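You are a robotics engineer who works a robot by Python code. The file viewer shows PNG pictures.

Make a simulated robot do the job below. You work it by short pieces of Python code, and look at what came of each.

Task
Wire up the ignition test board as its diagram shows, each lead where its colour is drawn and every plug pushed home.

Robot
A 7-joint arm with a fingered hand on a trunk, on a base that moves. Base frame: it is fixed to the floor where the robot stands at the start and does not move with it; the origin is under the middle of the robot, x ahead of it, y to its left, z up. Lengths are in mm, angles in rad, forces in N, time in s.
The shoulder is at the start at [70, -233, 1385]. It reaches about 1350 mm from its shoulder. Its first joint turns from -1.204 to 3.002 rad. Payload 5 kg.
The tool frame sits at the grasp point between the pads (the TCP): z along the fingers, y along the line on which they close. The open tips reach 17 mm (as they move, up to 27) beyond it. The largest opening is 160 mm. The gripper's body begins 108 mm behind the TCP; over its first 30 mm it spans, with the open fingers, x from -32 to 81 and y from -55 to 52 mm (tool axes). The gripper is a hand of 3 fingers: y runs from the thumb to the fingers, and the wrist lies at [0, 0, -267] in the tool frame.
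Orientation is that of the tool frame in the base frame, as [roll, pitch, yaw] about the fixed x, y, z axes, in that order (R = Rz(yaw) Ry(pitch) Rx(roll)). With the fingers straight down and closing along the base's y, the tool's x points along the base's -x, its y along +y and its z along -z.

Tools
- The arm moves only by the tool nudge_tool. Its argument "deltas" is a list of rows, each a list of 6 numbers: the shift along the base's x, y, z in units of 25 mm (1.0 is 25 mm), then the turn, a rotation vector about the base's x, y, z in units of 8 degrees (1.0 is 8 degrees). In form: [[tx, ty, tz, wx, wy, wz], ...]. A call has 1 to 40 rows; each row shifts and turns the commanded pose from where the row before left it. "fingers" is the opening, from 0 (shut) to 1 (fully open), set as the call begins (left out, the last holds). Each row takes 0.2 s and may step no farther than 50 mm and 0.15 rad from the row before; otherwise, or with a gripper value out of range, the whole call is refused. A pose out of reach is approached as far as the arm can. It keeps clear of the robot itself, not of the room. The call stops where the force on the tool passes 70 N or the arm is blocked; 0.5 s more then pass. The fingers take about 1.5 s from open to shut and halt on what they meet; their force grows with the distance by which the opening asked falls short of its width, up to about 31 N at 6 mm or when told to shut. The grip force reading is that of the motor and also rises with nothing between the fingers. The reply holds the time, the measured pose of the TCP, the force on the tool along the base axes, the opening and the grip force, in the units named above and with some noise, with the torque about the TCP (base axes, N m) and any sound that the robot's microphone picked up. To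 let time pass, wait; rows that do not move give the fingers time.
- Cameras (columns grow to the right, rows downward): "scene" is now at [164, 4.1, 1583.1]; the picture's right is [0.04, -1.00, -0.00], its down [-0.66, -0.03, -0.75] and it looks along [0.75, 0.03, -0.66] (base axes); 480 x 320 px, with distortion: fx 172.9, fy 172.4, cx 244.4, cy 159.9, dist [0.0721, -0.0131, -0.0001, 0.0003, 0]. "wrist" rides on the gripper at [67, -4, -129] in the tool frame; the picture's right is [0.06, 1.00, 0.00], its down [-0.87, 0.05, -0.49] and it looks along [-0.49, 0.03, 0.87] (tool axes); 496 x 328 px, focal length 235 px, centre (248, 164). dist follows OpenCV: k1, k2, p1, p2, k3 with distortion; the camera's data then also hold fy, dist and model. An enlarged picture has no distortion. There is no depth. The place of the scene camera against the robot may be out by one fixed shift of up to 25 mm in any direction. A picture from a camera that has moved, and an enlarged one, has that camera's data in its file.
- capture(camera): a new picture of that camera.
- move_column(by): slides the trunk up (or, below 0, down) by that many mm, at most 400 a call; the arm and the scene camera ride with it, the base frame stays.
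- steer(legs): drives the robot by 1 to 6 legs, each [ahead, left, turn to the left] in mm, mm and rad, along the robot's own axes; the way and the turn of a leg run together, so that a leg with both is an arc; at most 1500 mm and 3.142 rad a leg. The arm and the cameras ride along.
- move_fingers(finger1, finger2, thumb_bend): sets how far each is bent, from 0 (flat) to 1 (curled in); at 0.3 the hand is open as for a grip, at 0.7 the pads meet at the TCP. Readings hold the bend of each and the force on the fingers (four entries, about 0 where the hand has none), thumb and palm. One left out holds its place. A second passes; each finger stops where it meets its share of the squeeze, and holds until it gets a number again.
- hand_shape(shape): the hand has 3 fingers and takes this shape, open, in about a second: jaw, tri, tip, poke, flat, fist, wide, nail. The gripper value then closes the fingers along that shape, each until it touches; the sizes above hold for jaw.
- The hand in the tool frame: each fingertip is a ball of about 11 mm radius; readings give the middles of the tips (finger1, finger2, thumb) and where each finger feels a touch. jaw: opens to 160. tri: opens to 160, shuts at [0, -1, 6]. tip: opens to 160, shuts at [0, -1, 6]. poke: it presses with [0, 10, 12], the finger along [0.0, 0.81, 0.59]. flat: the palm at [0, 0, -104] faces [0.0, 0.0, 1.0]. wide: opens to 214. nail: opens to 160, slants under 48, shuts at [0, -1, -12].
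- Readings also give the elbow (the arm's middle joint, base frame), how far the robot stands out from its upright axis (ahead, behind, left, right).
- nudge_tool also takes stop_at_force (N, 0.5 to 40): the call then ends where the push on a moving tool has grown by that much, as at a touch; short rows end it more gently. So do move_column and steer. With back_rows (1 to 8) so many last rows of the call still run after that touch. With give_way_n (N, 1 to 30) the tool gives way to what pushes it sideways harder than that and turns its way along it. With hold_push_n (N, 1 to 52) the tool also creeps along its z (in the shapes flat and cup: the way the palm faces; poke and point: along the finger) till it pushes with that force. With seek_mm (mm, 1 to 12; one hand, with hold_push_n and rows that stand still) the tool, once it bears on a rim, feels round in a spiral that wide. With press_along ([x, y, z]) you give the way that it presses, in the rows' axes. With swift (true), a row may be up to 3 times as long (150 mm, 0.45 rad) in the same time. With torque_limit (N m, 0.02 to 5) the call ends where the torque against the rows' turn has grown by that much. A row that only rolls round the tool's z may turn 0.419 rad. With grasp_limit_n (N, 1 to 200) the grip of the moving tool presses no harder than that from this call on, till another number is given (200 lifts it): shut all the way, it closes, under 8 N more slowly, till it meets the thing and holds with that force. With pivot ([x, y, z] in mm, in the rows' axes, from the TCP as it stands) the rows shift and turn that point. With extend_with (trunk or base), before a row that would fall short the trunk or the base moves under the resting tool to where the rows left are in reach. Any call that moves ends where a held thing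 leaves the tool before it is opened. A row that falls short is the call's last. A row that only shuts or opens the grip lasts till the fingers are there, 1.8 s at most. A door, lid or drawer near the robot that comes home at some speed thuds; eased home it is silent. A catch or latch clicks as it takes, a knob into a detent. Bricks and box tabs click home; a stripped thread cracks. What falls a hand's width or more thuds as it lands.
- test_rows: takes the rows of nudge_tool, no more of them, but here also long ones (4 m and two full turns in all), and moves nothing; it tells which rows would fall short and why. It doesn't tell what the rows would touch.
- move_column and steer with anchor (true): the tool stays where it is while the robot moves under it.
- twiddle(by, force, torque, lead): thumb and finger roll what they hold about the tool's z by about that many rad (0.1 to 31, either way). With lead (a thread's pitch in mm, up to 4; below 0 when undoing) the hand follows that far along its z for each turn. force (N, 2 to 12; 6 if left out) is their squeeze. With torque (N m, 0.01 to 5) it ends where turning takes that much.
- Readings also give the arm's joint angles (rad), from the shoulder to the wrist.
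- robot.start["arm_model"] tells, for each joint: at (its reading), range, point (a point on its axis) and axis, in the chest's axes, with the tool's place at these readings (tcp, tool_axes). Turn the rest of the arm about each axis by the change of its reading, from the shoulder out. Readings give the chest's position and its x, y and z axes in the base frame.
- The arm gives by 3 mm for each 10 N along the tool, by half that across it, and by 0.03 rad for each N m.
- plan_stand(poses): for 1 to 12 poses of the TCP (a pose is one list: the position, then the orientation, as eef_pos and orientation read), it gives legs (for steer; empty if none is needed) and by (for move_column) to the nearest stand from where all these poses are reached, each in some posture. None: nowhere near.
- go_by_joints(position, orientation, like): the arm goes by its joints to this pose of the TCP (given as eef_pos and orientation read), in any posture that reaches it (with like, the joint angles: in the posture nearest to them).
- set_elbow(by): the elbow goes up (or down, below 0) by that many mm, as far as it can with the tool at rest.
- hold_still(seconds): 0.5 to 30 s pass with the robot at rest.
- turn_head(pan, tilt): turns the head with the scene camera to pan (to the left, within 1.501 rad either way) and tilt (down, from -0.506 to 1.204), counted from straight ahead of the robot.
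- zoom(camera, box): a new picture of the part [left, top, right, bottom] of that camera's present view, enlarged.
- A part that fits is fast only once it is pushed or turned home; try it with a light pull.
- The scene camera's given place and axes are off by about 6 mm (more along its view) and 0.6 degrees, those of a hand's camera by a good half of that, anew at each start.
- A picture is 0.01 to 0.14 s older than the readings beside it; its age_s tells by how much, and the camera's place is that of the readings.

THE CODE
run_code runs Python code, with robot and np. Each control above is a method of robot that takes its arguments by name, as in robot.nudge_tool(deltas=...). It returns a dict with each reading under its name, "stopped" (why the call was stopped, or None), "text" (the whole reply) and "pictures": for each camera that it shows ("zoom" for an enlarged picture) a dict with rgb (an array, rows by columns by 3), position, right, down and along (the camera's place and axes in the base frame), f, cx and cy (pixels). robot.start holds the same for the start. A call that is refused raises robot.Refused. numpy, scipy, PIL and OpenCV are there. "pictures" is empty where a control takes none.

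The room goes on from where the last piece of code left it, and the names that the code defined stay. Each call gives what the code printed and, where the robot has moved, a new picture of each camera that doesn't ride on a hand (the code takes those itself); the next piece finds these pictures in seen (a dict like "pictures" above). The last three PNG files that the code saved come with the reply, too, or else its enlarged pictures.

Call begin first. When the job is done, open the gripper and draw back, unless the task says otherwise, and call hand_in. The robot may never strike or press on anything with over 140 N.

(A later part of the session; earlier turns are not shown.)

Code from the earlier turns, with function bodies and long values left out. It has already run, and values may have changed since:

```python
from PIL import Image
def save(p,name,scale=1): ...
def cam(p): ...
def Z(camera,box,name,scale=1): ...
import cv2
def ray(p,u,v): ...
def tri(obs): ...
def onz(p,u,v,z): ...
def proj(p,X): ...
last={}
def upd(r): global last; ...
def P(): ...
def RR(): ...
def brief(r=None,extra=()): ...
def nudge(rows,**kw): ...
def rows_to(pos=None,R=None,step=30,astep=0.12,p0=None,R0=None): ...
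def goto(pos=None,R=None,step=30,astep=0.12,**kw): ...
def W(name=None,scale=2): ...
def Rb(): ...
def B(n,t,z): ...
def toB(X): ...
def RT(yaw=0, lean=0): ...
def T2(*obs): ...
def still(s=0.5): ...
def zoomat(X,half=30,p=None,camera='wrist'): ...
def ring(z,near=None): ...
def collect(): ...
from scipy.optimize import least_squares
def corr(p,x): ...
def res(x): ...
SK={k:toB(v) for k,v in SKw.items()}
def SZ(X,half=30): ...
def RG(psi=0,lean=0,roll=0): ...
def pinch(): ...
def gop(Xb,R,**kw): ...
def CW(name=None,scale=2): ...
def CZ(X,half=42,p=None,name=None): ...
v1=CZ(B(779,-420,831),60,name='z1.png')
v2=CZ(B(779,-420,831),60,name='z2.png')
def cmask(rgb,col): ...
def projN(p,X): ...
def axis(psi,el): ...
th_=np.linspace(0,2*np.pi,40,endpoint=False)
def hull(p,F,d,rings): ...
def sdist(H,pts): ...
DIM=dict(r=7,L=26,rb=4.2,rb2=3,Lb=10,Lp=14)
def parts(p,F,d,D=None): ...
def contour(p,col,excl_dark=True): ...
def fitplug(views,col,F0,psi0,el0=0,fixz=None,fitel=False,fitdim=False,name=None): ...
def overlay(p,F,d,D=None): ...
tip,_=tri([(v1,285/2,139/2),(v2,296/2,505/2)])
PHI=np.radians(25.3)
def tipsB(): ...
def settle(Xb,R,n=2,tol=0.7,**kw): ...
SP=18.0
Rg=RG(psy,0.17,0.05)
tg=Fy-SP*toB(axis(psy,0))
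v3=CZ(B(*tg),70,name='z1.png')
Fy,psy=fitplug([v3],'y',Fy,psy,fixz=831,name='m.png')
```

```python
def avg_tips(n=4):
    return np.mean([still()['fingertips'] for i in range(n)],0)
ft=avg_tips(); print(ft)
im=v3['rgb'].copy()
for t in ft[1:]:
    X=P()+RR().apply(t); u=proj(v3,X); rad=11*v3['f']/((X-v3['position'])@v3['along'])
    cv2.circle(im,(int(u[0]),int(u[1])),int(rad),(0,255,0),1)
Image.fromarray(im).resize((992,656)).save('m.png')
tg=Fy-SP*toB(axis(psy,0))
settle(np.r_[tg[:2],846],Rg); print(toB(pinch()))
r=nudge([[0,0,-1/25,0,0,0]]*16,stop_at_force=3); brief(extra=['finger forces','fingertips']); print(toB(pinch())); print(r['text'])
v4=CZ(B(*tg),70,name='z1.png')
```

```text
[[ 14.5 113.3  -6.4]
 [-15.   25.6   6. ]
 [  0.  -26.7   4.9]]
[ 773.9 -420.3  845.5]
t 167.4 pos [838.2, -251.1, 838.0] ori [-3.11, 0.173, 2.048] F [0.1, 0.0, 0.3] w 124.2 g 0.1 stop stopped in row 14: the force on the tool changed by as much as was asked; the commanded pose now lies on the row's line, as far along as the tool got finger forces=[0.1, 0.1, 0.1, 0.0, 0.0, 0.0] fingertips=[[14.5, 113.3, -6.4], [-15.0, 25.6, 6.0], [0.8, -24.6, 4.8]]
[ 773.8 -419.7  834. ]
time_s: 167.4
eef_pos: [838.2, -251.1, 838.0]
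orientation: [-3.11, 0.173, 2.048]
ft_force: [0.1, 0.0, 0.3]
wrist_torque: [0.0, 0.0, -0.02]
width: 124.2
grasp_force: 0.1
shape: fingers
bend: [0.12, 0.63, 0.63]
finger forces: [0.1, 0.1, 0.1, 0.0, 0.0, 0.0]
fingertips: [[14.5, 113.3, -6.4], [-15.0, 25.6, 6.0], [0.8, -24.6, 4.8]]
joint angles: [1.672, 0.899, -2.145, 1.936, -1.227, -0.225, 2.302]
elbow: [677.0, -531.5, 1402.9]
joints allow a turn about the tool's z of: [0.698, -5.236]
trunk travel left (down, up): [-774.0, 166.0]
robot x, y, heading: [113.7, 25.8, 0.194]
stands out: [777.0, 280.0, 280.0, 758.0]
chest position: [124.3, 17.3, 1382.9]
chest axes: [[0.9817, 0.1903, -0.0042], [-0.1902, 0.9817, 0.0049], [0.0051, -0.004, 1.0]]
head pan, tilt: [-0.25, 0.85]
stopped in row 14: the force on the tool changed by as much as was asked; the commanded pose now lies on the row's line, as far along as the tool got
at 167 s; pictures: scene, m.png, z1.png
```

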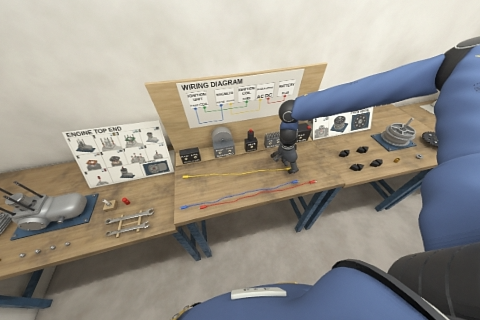

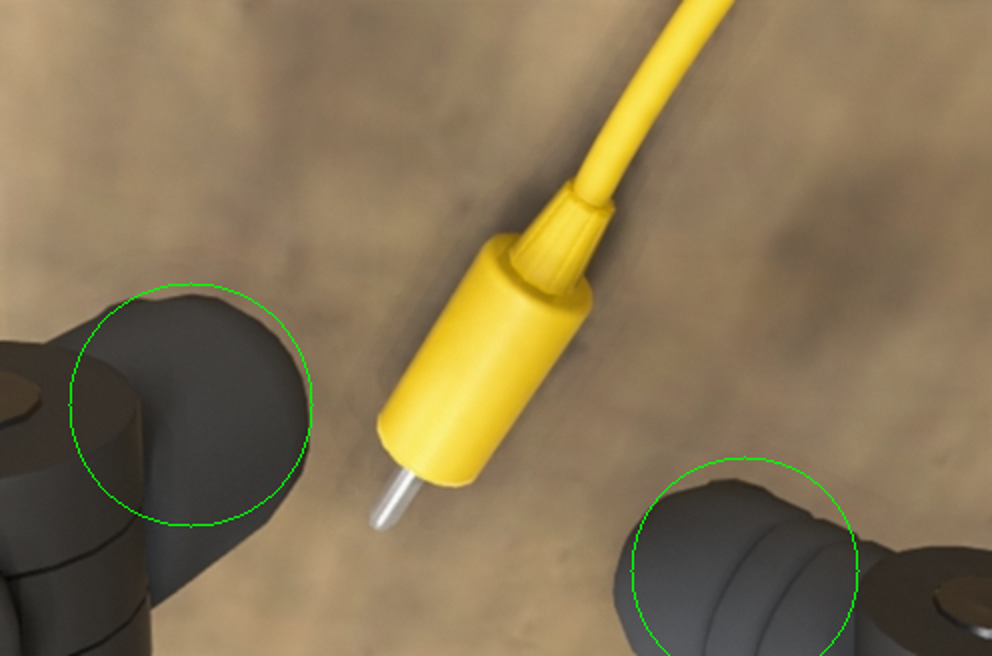

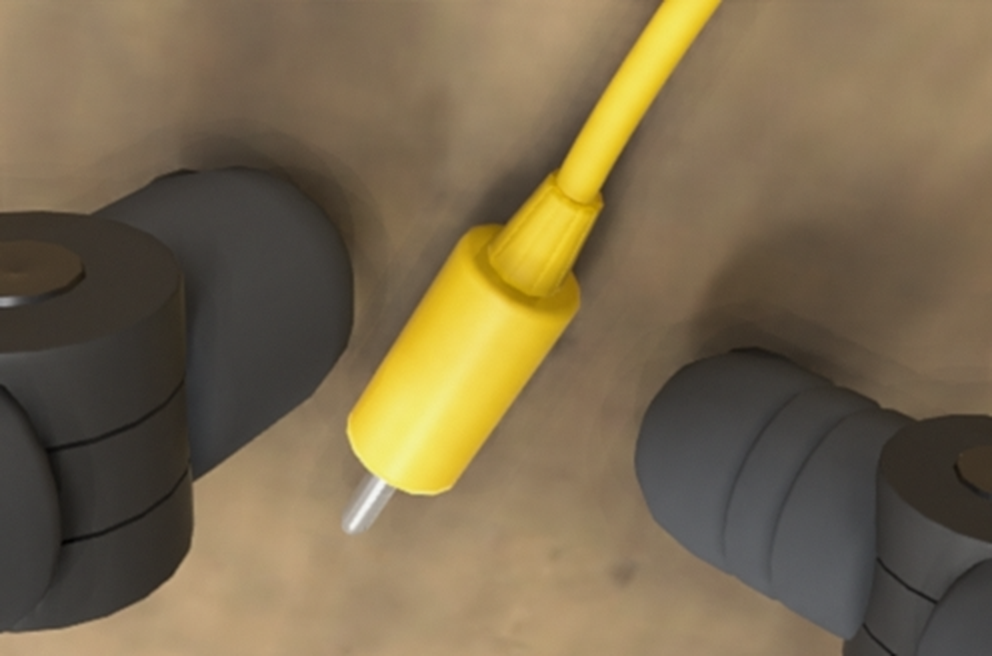

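```python
fitplug([v4],'y',Fy,psy)
Fy,psy=fitplug([v4],'y',Fy,psy,fixz=829.5)
print('target',Fy-SP*toB(axis(psy,0)),'pinch',toB(pinch()))
r=upd(robot.move_fingers(finger2=0.655,thumb_bend=0.655)); brief(extra=['finger forces','fingertips','bend'])
CZ(B(*tg),70,name='z1.png')
r=upd(robot.move_fingers(finger2=0.74,thumb_bend=0.74)); still(); print(last['text'])
CZ(B(*tg),70,name='z2.png');
```

```text
front [ 769.6 -437.9  829.7] psi -99.3 el 0.0 rms 0.13 [340] 
front [ 769.6 -438.   829.5] psi -99.3 el 0.0 rms 0.13 [340] 
target [ 772.6 -420.3  829.5] pinch [ 773.8 -419.7  834. ]
t 168.2 pos [838.2, -251.1, 838.1] ori [-3.11, 0.173, 2.048] F [0.4, -0.3, 1.1] w 121.7 g 0.0 stop None finger forces=[0.0, 0.1, 0.0, 0.0, 0.1, 0.1] fingertips=[[14.5, 113.3, -6.4], [-14.5, 20.2, 6.4], [-0.3, -22.0, 4.1]] bend=[0.12, 0.65, 0.65]
time_s: 169.8
eef_pos: [838.0, -251.9, 838.7]
orientation: [-3.109, 0.175, 2.048]
ft_force: [-0.4, -1.2, 2.1]
mean force: [-1.07, -0.62, 1.9]
wrist_torque: [-0.01, 0.0, 0.02]
width: 103.5
grasp_force: 14.9
shape: fingers
bend: [0.12, 0.7, 0.73]
finger forces: [0.1, 14.7, 0.0, 0.0, 15.5, 0.0]
fingertips: [[14.5, 113.3, -6.4], [-14.9, 11.5, 5.1], [0.4, -4.4, 2.3]]
touch: [-, [-8.8, 8.1, 14.8], [-5.0, -1.8, 12.2]]
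joint angles: [1.672, 0.901, -2.145, 1.936, -1.227, -0.225, 2.302]
elbow: [677.0, -531.5, 1402.9]
trunk travel left (down, up): [-774.0, 166.0]
robot x, y, heading: [113.7, 25.8, 0.194]
stands out: [777.0, 280.0, 280.0, 758.0]
chest position: [123.7, 16.6, 1383.0]
chest axes: [[0.9817, 0.1902, -0.004], [-0.1902, 0.9817, 0.0048], [0.0048, -0.0039, 1.0]]
head pan, tilt: [-0.25, 0.85]
at 170 s; pictures: scene, z1.png, z2.png
```

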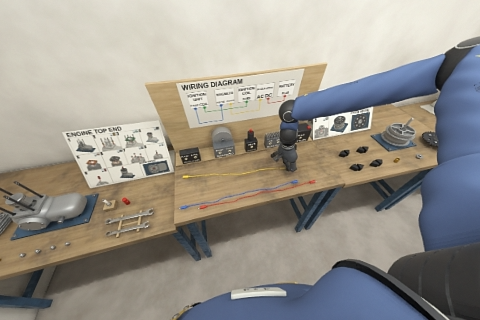

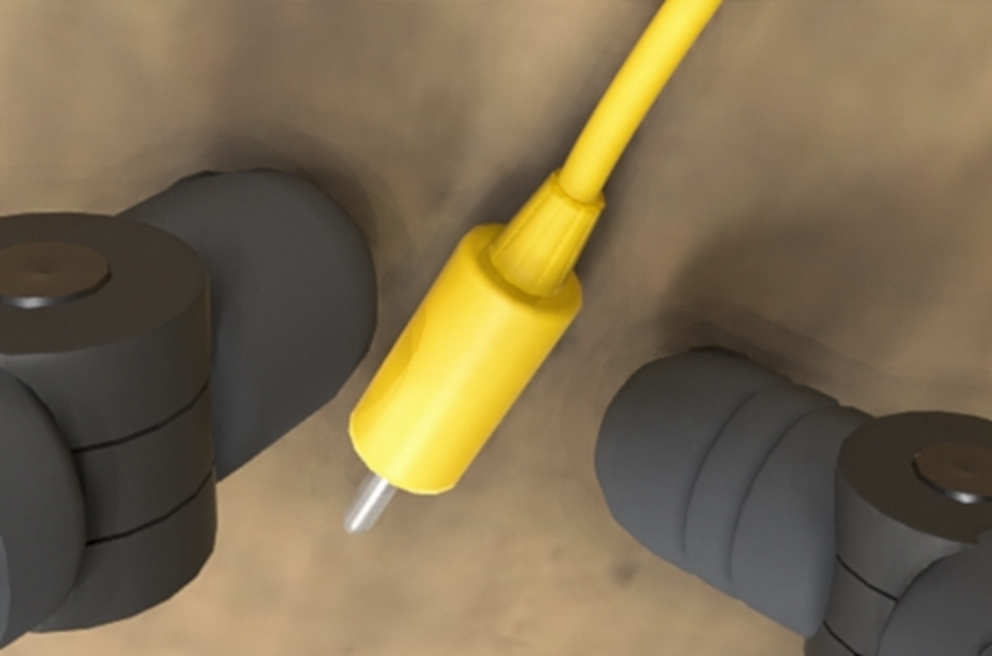

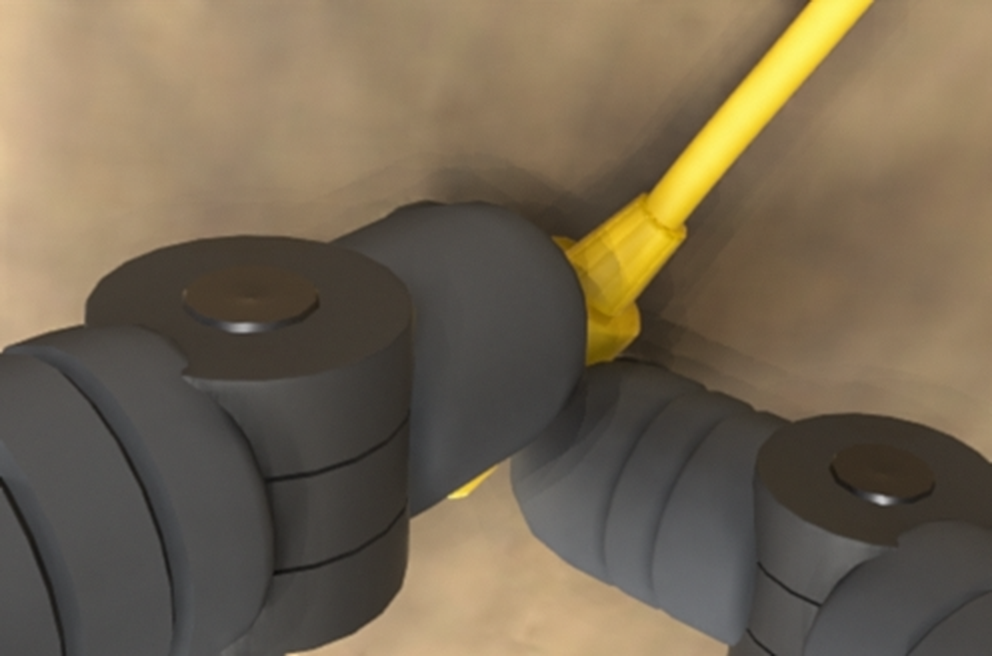

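```python
a=SZ(pinch(),40)['rgb']
r=upd(robot.move_fingers(finger2=0.63,thumb_bend=0.63)); still(); brief(extra=['fingertips'])
b=SZ(pinch(),40)['rgb']
Image.fromarray(np.hstack([a,b])).resize((1440,480),Image.LANCZOS).save('m.png')
v5=CZ(B(*tg),70,name='z1.png')
for i in range(6):
    nudge([[0,0,-1/25,0,0,0]]); still(); print(toB(pinch()),last['mean force'],last['finger forces'],last.get('touch'),last['fingertips'][1:])
    if last['mean force'][2]>4: break
```

```text
t 171.4 pos [839.0, -250.5, 839.5] ori [-3.107, 0.174, 2.048] F [0.6, 0.4, 0.7] w 125.7 g 0.1 stop None fingertips=[[14.5, 113.3, -6.4], [-15.3, 25.1, 5.7], [0.1, -26.5, 4.7]]
[ 775.7 -419.7  833.5] [-0.73, -0.73, 3.15] [0.1, 0.0, 0.0, 0.0, 2.7, 0.0] [None, None, [7.2, -27.8, 17.4]] [[-15.3, 25.1, 5.7], [0.0, -25.1, 3.9]]
[ 775.8 -419.6  833.9] [1.7, 0.63, 5.02] [0.1, 0.0, 0.1, 0.0, 6.8, 0.0] [None, None, [6.9, -29.7, 17.9]] [[-15.3, 25.1, 5.7], [-0.4, -27.3, 4.4]]
at 174 s; pictures: scene, m.png, z1.png
```

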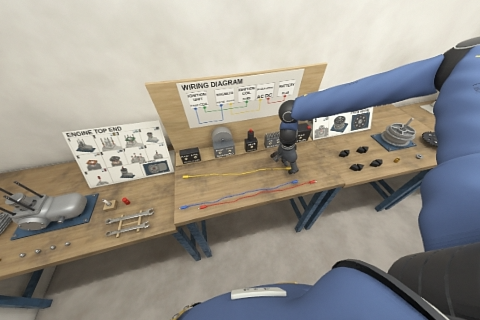

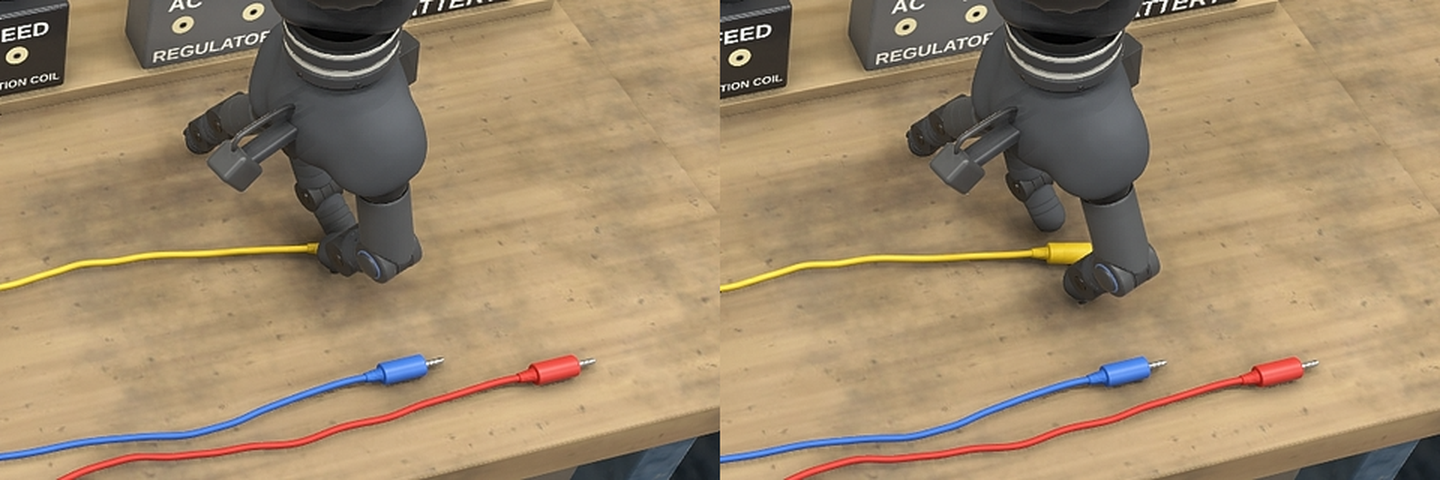

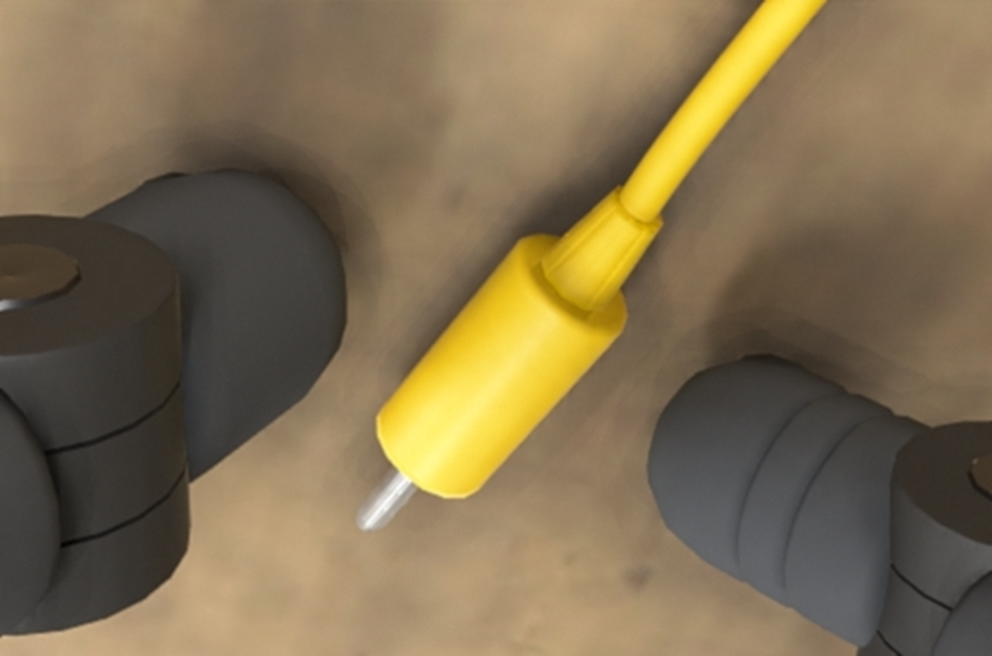

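```python
print(toB(P()+RR().apply([7,-28.5,17.6])))
nudge([[0,0,4/25,0,0,0]]); still()
v5=CZ(B(*tg),70)
ZP=826.8
fitplug([v5],'y',Fy,psy-0.14)
Fy,psy=fitplug([v5],'y',Fy,psy-0.14,fixz=829.5)
Rg=RG(psy+0.05,0.17,0.03)
tg=Fy-17*toB(axis(psy,0))
settle(np.r_[tg[:2],837],Rg); 
gop(np.r_[tg[:2],834],Rg); still(); print(toB(pinch()),last['mean force'])
ims=[]
for b in [0.65,0.665,0.675,0.685,0.695]:
    r=upd(robot.move_fingers(finger2=b,thumb_bend=b)); still()
    print(b,toB(pinch()),last['mean force'],last['finger forces'],last.get('touch'),last['fingertips'][1:],last['bend'])
    ims.append(CZ(B(*tg),70)['rgb'])
ims.append(cv2.resize(SZ(pinch(),40)['rgb'],(496,328)))
Image.fromarray(np.vstack([np.hstack(ims[:3]),np.hstack(ims[3:])])).save('m.png')
```

```text
[ 745.1 -415.6  820.3]
front [ 771.4 -437.   830. ] psi -104.8 el 0.0 rms 0.13 [329] 
front [ 771.5 -437.4  829.5] psi -104.8 el 0.0 rms 0.13 [329] 
[ 777.6 -421.5  833.7] [-0.32, -0.07, 0.0]
0.65 [ 777.5 -421.5  833.9] [-0.59, 0.39, 0.54] [0.0, 0.1, 0.0, 0.0, 1.6, 0.0] [None, None, [7.3, -23.7, 18.8]] [[-14.9, 20.8, 6.5], [0.1, -21.7, 4.5]] [0.12, 0.65, 0.65]
0.665 [ 777.3 -421.5  834.2] [-0.26, -0.36, 1.11] [0.0, 0.0, 0.1, 0.0, 3.0, 0.1] [None, None, [7.3, -21.8, 19.7]] [[-15.1, 19.2, 6.0], [-0.7, -19.5, 5.5]] [0.12, 0.66, 0.67]
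0.675 [ 777.7 -421.5  834. ] [0.56, 0.21, 1.29] [0.1, 0.0, 0.1, 0.1, 1.0, 0.0] [None, None, [6.0, -22.2, 19.0]] [[-15.6, 16.8, 5.8], [0.2, -19.3, 5.2]] [0.12, 0.67, 0.66]
0.685 [ 777.6 -421.4  834. ] [-0.52, -0.3, 1.54] [0.1, 0.0, 0.1, 0.0, 0.3, 0.0] None [[-14.4, 13.6, 5.5], [0.5, -13.6, 4.6]] [0.12, 0.68, 0.69]
0.695 [ 777.9 -421.4  833.6] [0.24, -0.33, 1.68] [0.1, 0.0, 0.1, 0.1, 0.0, 0.0] None [[-14.9, 10.8, 6.1], [-0.1, -16.5, 4.4]] [0.12, 0.7, 0.67]
at 189 s; pictures: scene, m.png
```

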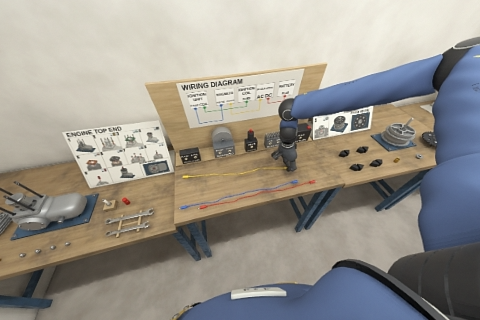

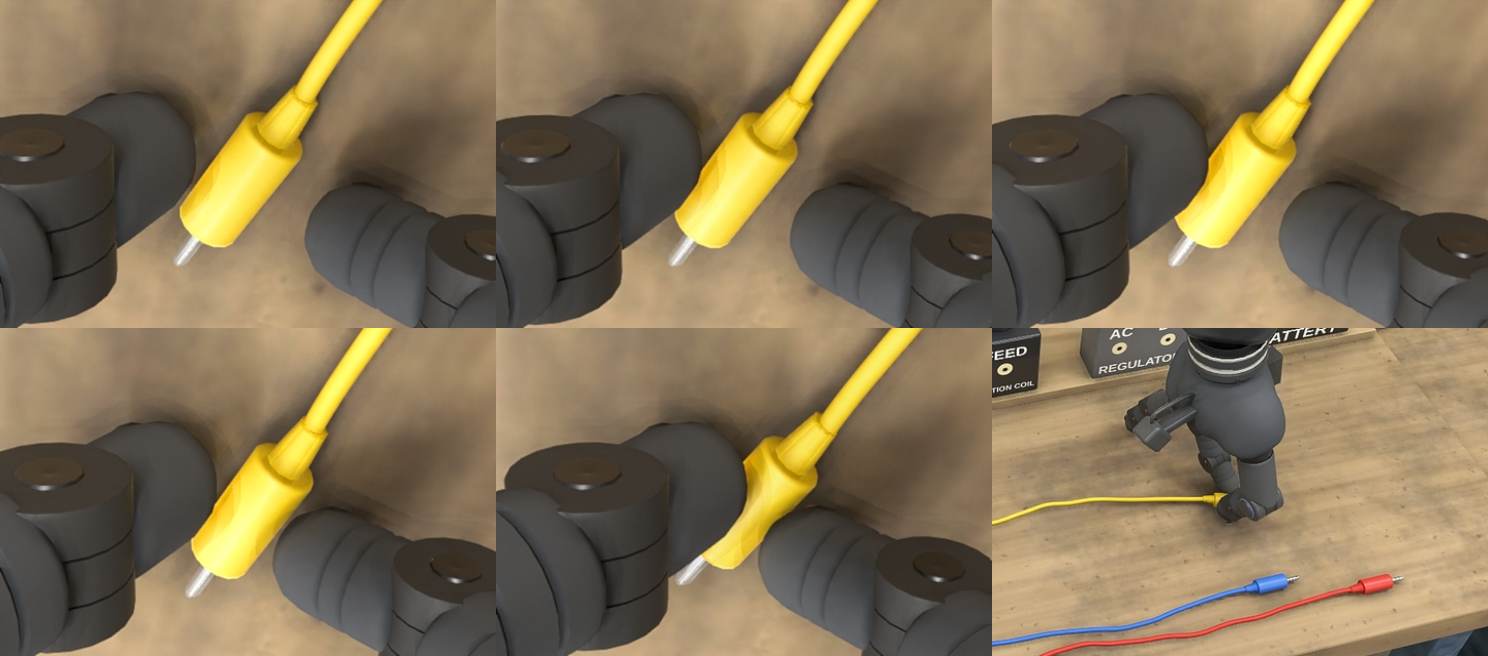

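```python
ims=[]
for b in [0.705,0.715,0.725]:
    r=upd(robot.move_fingers(finger2=b,thumb_bend=b)); still()
    print(b,toB(pinch()),last['mean force'],last['finger forces'],last.get('touch'),last['fingertips'][1:],last['bend'])
    ims.append(CZ(B(*tg),70)['rgb'])
    if min(last['finger forces'][1],last['finger forces'][4])>8: break
Image.fromarray(np.hstack(ims)).save('m.png')
```

```text
0.705 [ 775.7 -422.1  836.9] [-1.38, -0.57, 4.44] [0.0, 0.3, 0.1, 0.1, 7.6, 0.1] [None, None, [5.1, -11.3, 20.2]] [[-14.9, 12.6, 6.3], [0.0, -9.5, 6.6]] [0.12, 0.69, 0.7]
0.715 [ 777.1 -422.3  834.9] [-0.58, -0.31, 2.74] [0.1, 4.0, 0.1, 0.1, 4.4, 0.0] [None, [-10.0, 10.0, 10.0], [-3.7, 1.5, 10.9]] [[-15.7, 14.7, 5.9], [0.1, -6.3, 4.2]] [0.12, 0.68, 0.7]
0.725 [ 777.5 -420.9  833.9] [0.2, 0.1, 0.0] [0.1, 0.0, 0.1, 0.0, 0.1, 0.0] None [[-15.3, 6.2, 3.4], [0.1, -23.9, 0.9]] [0.12, 0.72, 0.61]
at 196 s; pictures: scene, m.png
```

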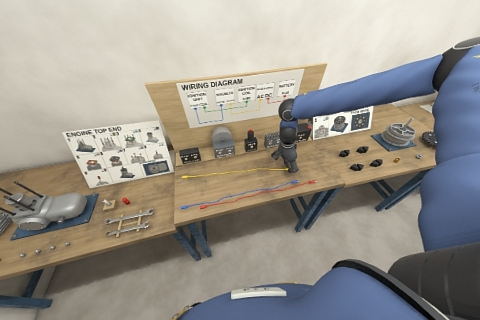

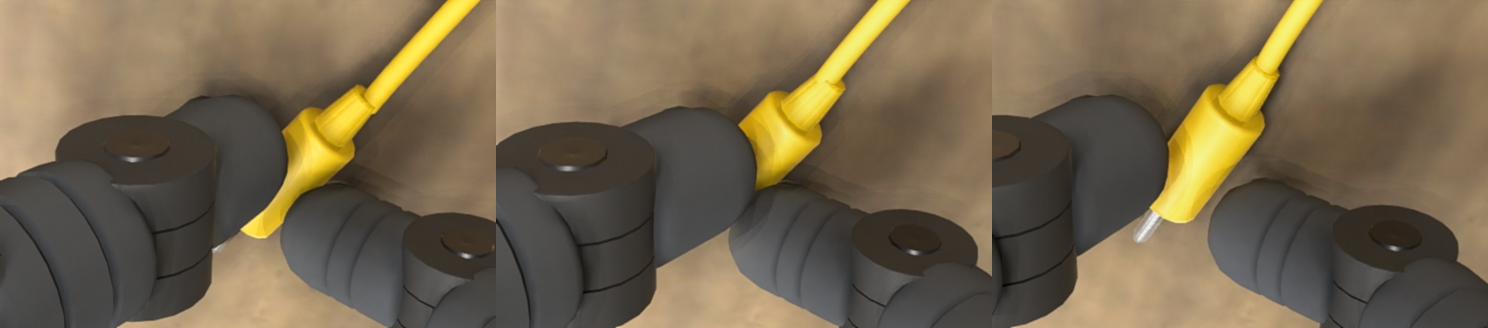

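```python
upd(robot.move_fingers(finger2=0.63,thumb_bend=0.63)); nudge([[0,0,5/25,0,0,0]]); still(1)
DIM.update(r=6.6,L=26.2,rb=4.1,rb2=2.7,Lb=10.2,Lp=14)
v5=CZ(B(*tg),70)
fitplug([v5],'y',Fy,psy-0.1)
Fy,psy=fitplug([v5],'y',Fy,psy-0.1,fixz=ZP)
PHI=np.radians(29)
G=np.array([[-np.cos(PHI),-np.sin(PHI),0],[-np.sin(PHI),np.cos(PHI),0],[0,0,-1]]).T
PIN=np.array([-7.0,0.5,13.0])   # plug axis point in the tool frame
Rg=RG(psy,0.17,0.03)
tg=Fy-18*toB(axis(psy,0))
settle(np.r_[tg[:2],ZP+3],Rg); 
gop(np.r_[tg[:2],ZP-0.5],Rg); still(); print(toB(pinch()),last['mean force'])
def st(): print(toB(pinch()),last.get('mean force'),last['finger forces'],last.get('touch'),last['fingertips'][1:],last['bend'],last['stopped'])
ims=[CZ(B(*tg),70)['rgb']]
upd(robot.move_fingers(finger2=0.76,thumb_bend=0.76)); still(); st()
ims.append(CZ(B(*tg),70)['rgb'])
nudge([[0,0,2/25,0,0,0]]*4); still(); st()
ims.append(CZ(pinch(),70)['rgb'])
Image.fromarray(np.hstack(ims)).save('m.png')
save(SZ(pinch(),40),'z1.png',2)
```

```text
front [ 765.7 -436.4  827.1] psi -105.3 el 0.0 rms 0.17 [331] 
front [ 765.8 -436.7  826.8] psi -105.3 el 0.0 rms 0.16 [331] 
[ 769.5 -417.4  828.9] [-0.26, -0.12, -0.26]
[ 768.3 -417.7  828.3] [-2.62, -0.99, 6.08] [0.0, 12.6, 0.0, 0.1, 15.1, 0.0] [None, [-9.0, 5.8, 14.3], [-6.3, -5.5, 14.7]] [[-15.4, 10.0, 2.5], [0.2, -5.5, 1.9]] [0.12, 0.71, 0.72] None
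[ 770.1 -418.3  832.8] [0.08, 0.26, 0.35] [0.1, 0.0, 0.0, 0.1, 0.0, 0.0] None [[-15.6, 5.7, 1.6], [-0.4, -2.6, -0.2]] [0.12, 0.73, 0.75] None
at 205 s; pictures: scene, m.png, z1.png
```

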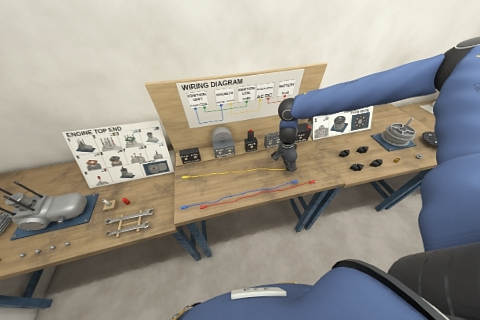

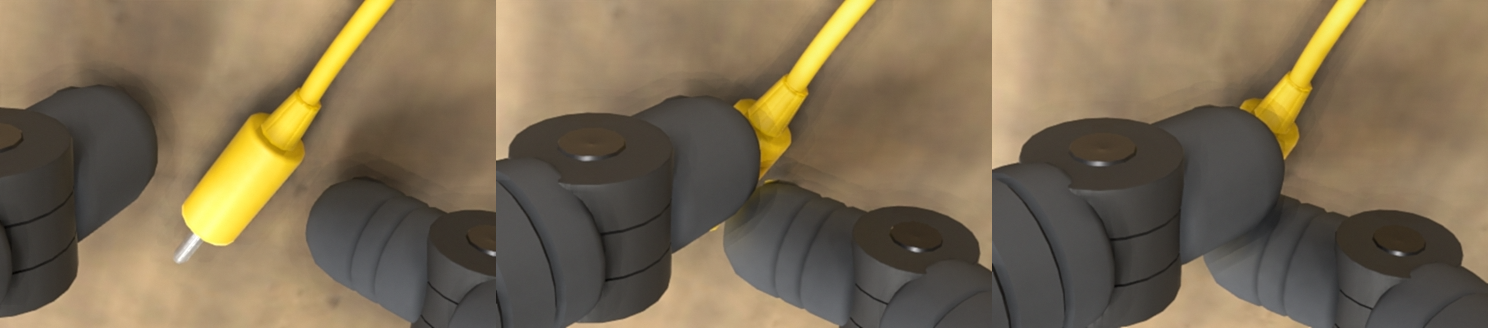

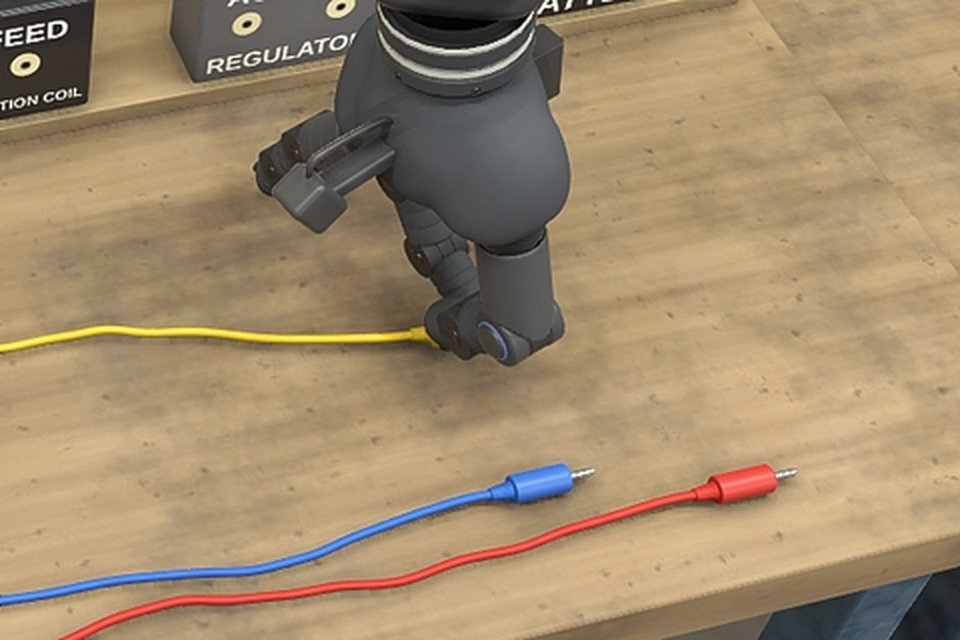

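```python
upd(robot.move_fingers(finger2=0.62,thumb_bend=0.62)); nudge([[0,0,10/25,0,0,0]]*3); still()
v5=CZ(B(*tg),70)
Fy,psy=fitplug([v5],'y',Fy,psy,fixz=ZP)
upd(robot.hand_shape(shape='nail')); nudge([[0]*6]*3,fingers=28/160); brief(extra=['fingertips'])
def setG(phi):
    global G,PHI
    PHI=np.radians(phi); G=np.array([[-np.cos(PHI),-np.sin(PHI),0],[-np.sin(PHI),np.cos(PHI),0],[0,0,-1]]).T
setG(12); PIN=np.array([-7.5,-0.5,-7.0])
Rg=RG(psy,0,0)
tg=Fy-14*toB(axis(psy,0))
settle(np.r_[tg[:2],ZP+10],Rg)
v5=CZ(B(*tg),70,name='z1.png')
r=nudge([[0,0,-1/25,0,0,0]]*16,stop_at_force=3); still(); st()
v6=CZ(B(*tg),70,name='z2.png')
```

```text
front [ 768.3 -436.6  826.8] psi -102.5 el 0.0 rms 0.14 [303] 
t 211.6 pos [834.1, -250.1, 875.3] ori [-3.085, 0.162, 2.018] F [1.0, -0.5, -1.3] w 29.2 g 0.1 stop None fingertips=[[14.9, 24.4, -12.2], [-14.9, 25.2, -12.5], [0.1, -27.9, -12.4]]
[ 772.5 -422.   825.5] [-0.03, -0.45, 0.74] [0.0, 0.4, 0.0, 0.0, 0.1, 0.0] [None, [-13.3, 18.3, -0.5], None] [[-15.0, 25.0, -11.3], [0.4, -26.1, -13.1]] [0.68, 0.68, 0.53] None
at 220 s; pictures: scene, z1.png, z2.png
```

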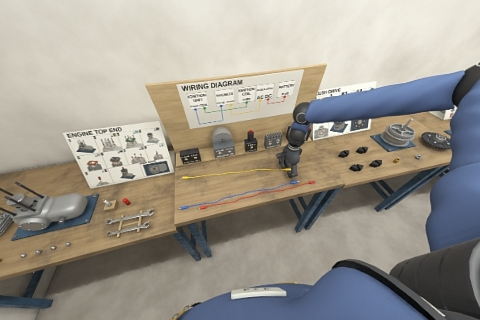

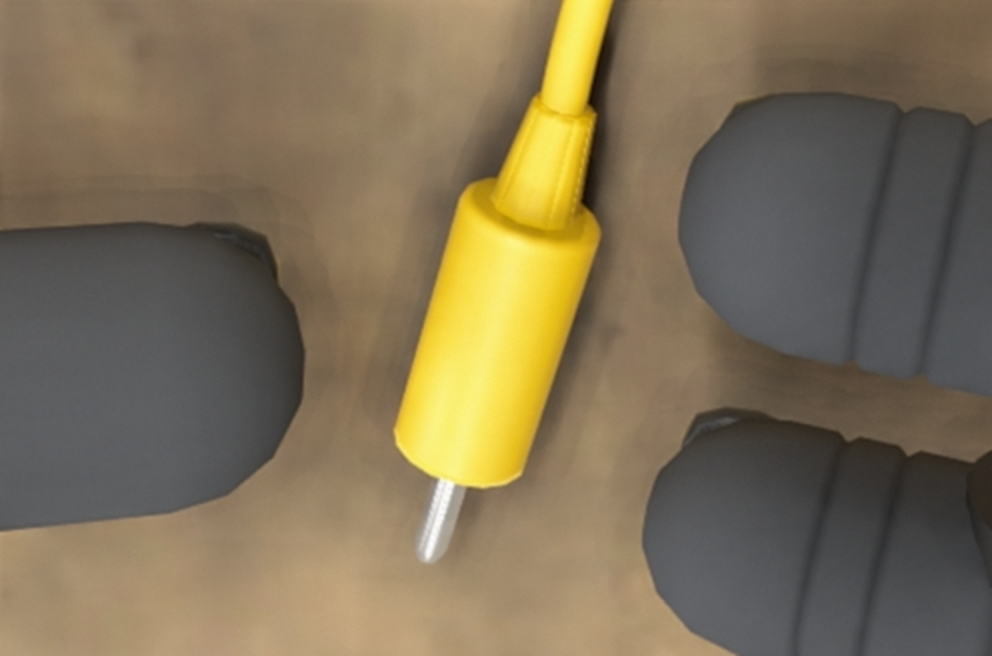

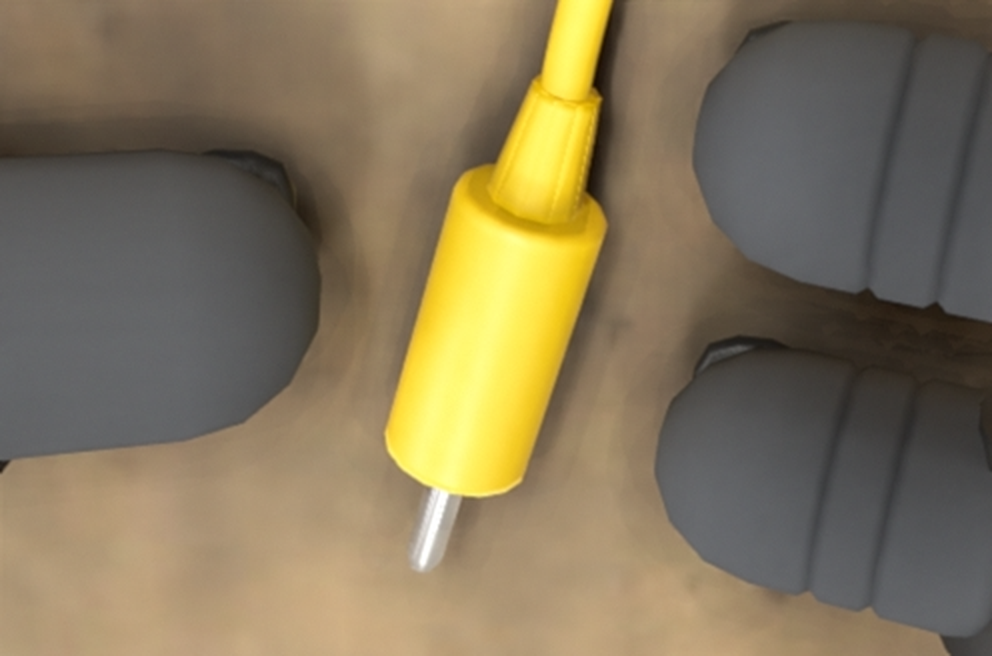

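```python
def st(): print(toB(pinch()),'F',last.get('mean force') or last['ft_force'],'ff',last['finger forces'],'touch',last.get('touch'),'tips',last['fingertips'],'w',last['width'],last['stopped'])
nudge([[0]*6]*4,hold_push_n=3); st()
nudge([[0]*6]*5,fingers=0,grasp_limit_n=6,hold_push_n=3); still(); st()
ims=[CZ(B(*tg),70)['rgb']]
nudge([[0,0,3/25,0,0,0]]*4); still(); st()
ims.append(CZ(pinch(),70)['rgb'])
Image.fromarray(np.hstack(ims)).resize((1488,492)).save('m.png')
save(SZ(pinch(),40),'z1.png',2)
```

```text
[ 772.4 -421.9  825.1] F [0.14, 0.26, 2.38] ff [1.4, 0.0, 0.0, 0.0, 1.9, 0.1] touch [[16.2, 18.0, -1.1], None, [-0.8, -25.6, -1.1]] tips [[15.0, 23.3, -11.9], [-14.9, 25.4, -12.3], [0.4, -26.1, -13.1]] w 28.3 None
[ 772.4 -422.4  825.4] F [0.43, -0.9, 3.25] ff [2.7, 3.6, 0.0, 0.1, 5.2, 0.0] touch [[14.6, 4.8, -7.5], [-14.9, 6.9, -7.0], [-0.2, -8.2, -9.7]] tips [[14.7, 12.2, -11.9], [-15.1, 13.5, -12.0], [-0.1, -16.2, -14.5]] w 6.8 None
[ 771.  -423.1  835.6] F [-0.4, 0.12, -0.15] ff [2.0, 2.3, 0.0, 0.0, 4.4, 0.0] touch [[15.4, 3.5, -8.5], [-13.6, 3.6, -8.8], [-0.5, -6.6, -9.9]] tips [[14.7, 12.2, -11.9], [-15.1, 13.5, -12.0], [-0.1, -16.2, -14.5]] w 5.8 None
at 225 s; pictures: scene, m.png, z1.png
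```

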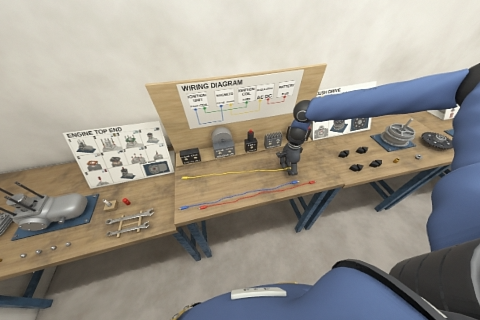

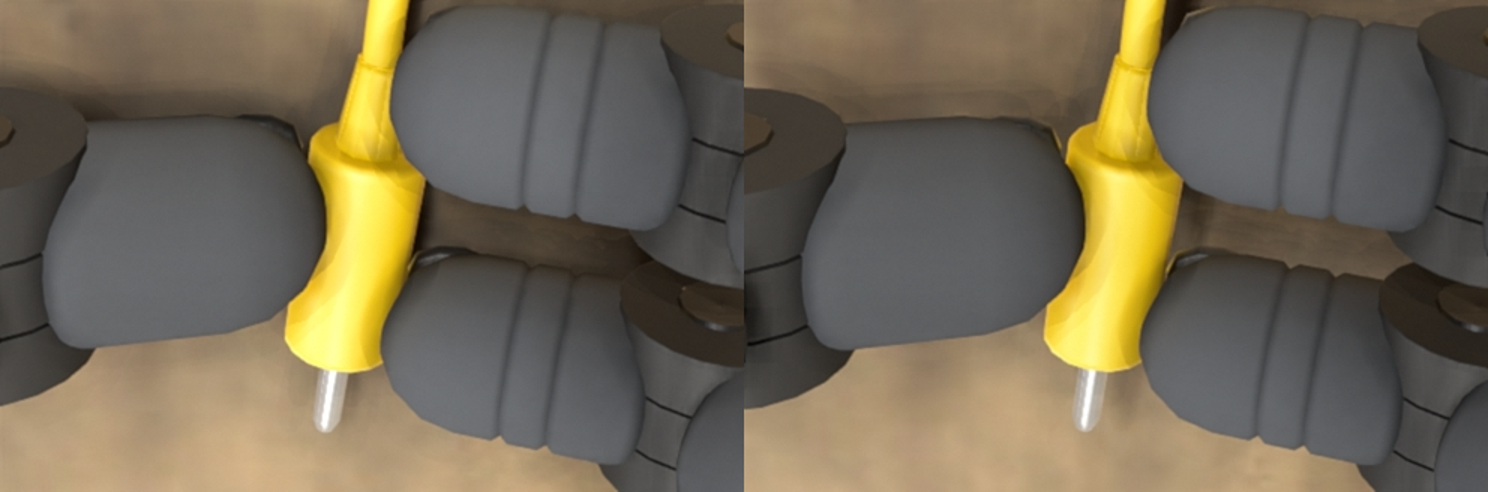

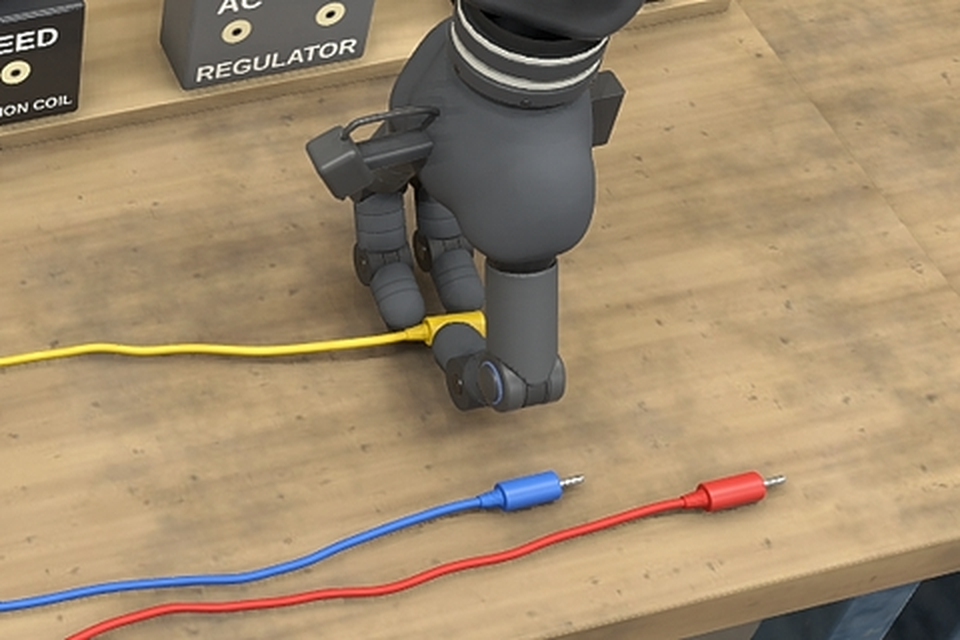

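```python
nudge([[0]*6]*4,fingers=0,grasp_limit_n=10); still(); st()
def tool_cam(p):
    R=RR().inv(); q=dict(p); q['position']=R.apply(np.array(p['position'])-P())
    for k in('right','down','along'): q[k]=R.apply(p[k])
    return q
def pin_tip(p,guess,dirn):
    # farthest bright-grey pixel of the pin along dirn (image), near guess
    h=cv2.cvtColor(p['rgb'],cv2.COLOR_RGB2HSV).astype(int)
    m=((h[...,1]<45)&(h[...,2]>135)).astype(np.uint8)
    yy,xx=np.nonzero(m); pts=np.c_[xx,yy]+0.5
    d=pts-guess; al=d@dirn; la=d@np.array([-dirn[1],dirn[0]])
    k=(np.abs(la)<22)&(al>-45)&(al<30)
    if k.sum()<20: return None
    a=np.percentile(al[k],99); kk=k&(al>a-22)
    return guess+dirn*a+np.array([-dirn[1],dirn[0]])*(np.percentile(la[kk],3)+np.percentile(la[kk],97))/2
def inhand(col,x0=None,name='m.png',z0=-6.3):
    still(); z=CZ(P()+RR().apply([-10,-1,-7]),62); q=tool_cam(z)
    c=contour(q,col); hsv=cv2.cvtColor(q['rgb'],cv2.COLOR_RGB2HSV).astype(int)
    grey=((hsv[...,1]<45)&(hsv[...,2]<150)).astype(np.uint8)
    grey=cv2.dilate(cv2.morphologyEx(grey,cv2.MORPH_OPEN,np.ones((5,5),np.uint8)),np.ones((9,9),np.uint8))
    c=c[grey[c[:,1].astype(int),c[:,0].astype(int)]==0]
    x=np.array(x0 if x0 is not None else [-21,-3,z0,0.08,0.0],float); k=145/q['f']
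    def un(x): return x[:3],np.array([-np.cos(x[3])*np.cos(x[4]),-np.sin(x[3])*np.cos(x[4]),-np.sin(x[4])])
    for gate,fs in [(5,2),(3,1),(1.5,0.4),(0.8,0.2)]:
        F,d=un(x); Hs=parts(q,F,d); sd=np.minimum(sdist(Hs[0],c),sdist(Hs[1],c))*k
        e=projN(q,np.array([F-d*(DIM['L']+DIM['Lb']-1.5),F])); ax=(e[1]-e[0])/np.linalg.norm(e[1]-e[0])
        cc=c[(np.abs(sd)<gate)&((c-e[0])@ax>0)]
        def f(x):
            F,d=un(x); Hs=parts(q,F,d); o=(np.minimum(sdist(Hs[0],cc),sdist(Hs[1],cc))+0.5)*k
            return np.r_[np.sign(o)*fs*np.sqrt(2*(np.sqrt(1+(o/fs)**2)-1)),((F-d*18)[2]-z0)*2,x[4]*6]
        s=least_squares(f,x,x_scale=[1,1,1,.03,.03]); x=s.x
    F,d=un(x); tip=F+d*DIM['Lp']
    print('inhand front',F,'tip',tip,'phi',round(np.degrees(x[3]),1),'el',round(np.degrees(x[4]),1),'rms',round(float(np.sqrt(np.mean(s.fun**2))),2),len(cc))
    if name: Image.fromarray(overlay(q,F,d)).resize((992,656),Image.LANCZOS).save(name)
    return x,F,d
xh,Fh,dh=inhand('y')
```

```text
[ 771.  -423.1  835.5] F [-0.02, -0.09, 0.04] ff [3.2, 3.9, 0.0, 0.0, 7.5, 0.1] touch [[15.1, 2.0, -8.3], [-14.9, 4.2, -8.8], [-1.8, -7.1, -9.7]] tips [[15.0, 10.7, -11.6], [-14.3, 12.2, -10.9], [-0.1, -16.2, -14.5]] w 5.0 None
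inhand front [-20.3  -2.2  -8.3] tip [-34.1  -3.3  -9.8] phi 4.6 el 6.2 rms 0.11 242
at 228 s; pictures: scene, m.png
```

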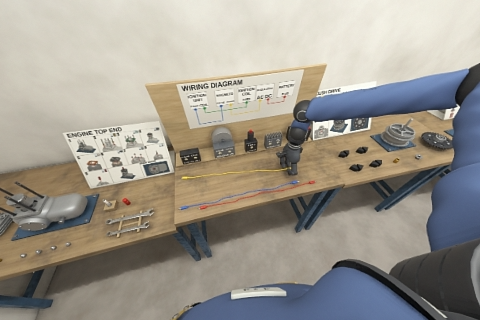

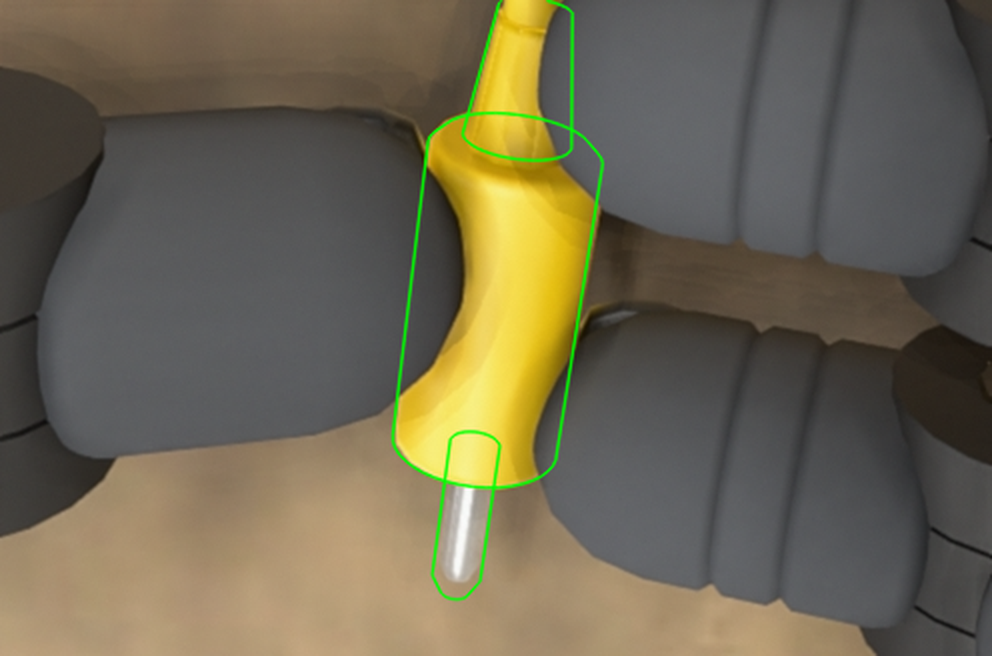

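```python
setG(4.6); PIN=np.array([-34.5,-3.3,-6.5])   # now the pin tip
p0=toB(pinch()); print(p0)
gop([p0[0]+10,p0[1]+20,872],RG(-1.6,0,0),step=10); st()
gop([880,-385,872],RG(-0.6,0,0),step=10,astep=0.08); still(); st()
a=SZ(pinch(),40)['rgb']
gop([916,SK['AC'][1],872],RG(0,0,0),step=8,astep=0.08); still(); st()
b=SZ(pinch(),40)['rgb']
Image.fromarray(np.hstack([a,b])).resize((1440,480),Image.LANCZOS).save('m.png')
z=CZ(pinch()+B(10,0,0),70,name='z1.png')
```

```text
[ 768.  -450.   835.2]
[ 781.3 -430.8  872.5] F [-0.5, -0.9, 0.1] ff [2.9, 3.8, 0.0, 0.0, 7.0, 0.1] touch [[14.9, 2.9, -8.3], [-15.0, 4.3, -10.2], [-1.1, -7.5, -9.4]] tips [[14.6, 9.8, -11.3], [-14.3, 12.2, -10.9], [-0.1, -16.2, -14.5]] w 4.6 None
[ 878.3 -384.9  872.7] F [-0.36, 0.17, 0.39] ff [2.9, 3.8, 0.0, 0.1, 6.9, 0.0] touch [[13.9, 2.6, -8.0], [-15.3, 5.0, -9.8], [-0.8, -7.1, -10.5]] tips [[14.6, 9.8, -11.3], [-14.3, 12.2, -10.9], [-0.1, -16.2, -14.5]] w 4.5 None
[ 914.9 -376.1  870.7] F [0.07, -0.19, -0.1] ff [4.1, 3.9, 0.0, 0.1, 6.6, 0.1] touch [[14.8, 2.7, -4.7], [-15.2, 4.0, -9.7], [-0.4, -6.7, -10.5]] tips [[14.6, 9.8, -11.3], [-14.3, 12.2, -10.9], [-0.2, -14.9, -14.1]] w 4.3 None
at 238 s; pictures: scene, m.png, z1.png
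```

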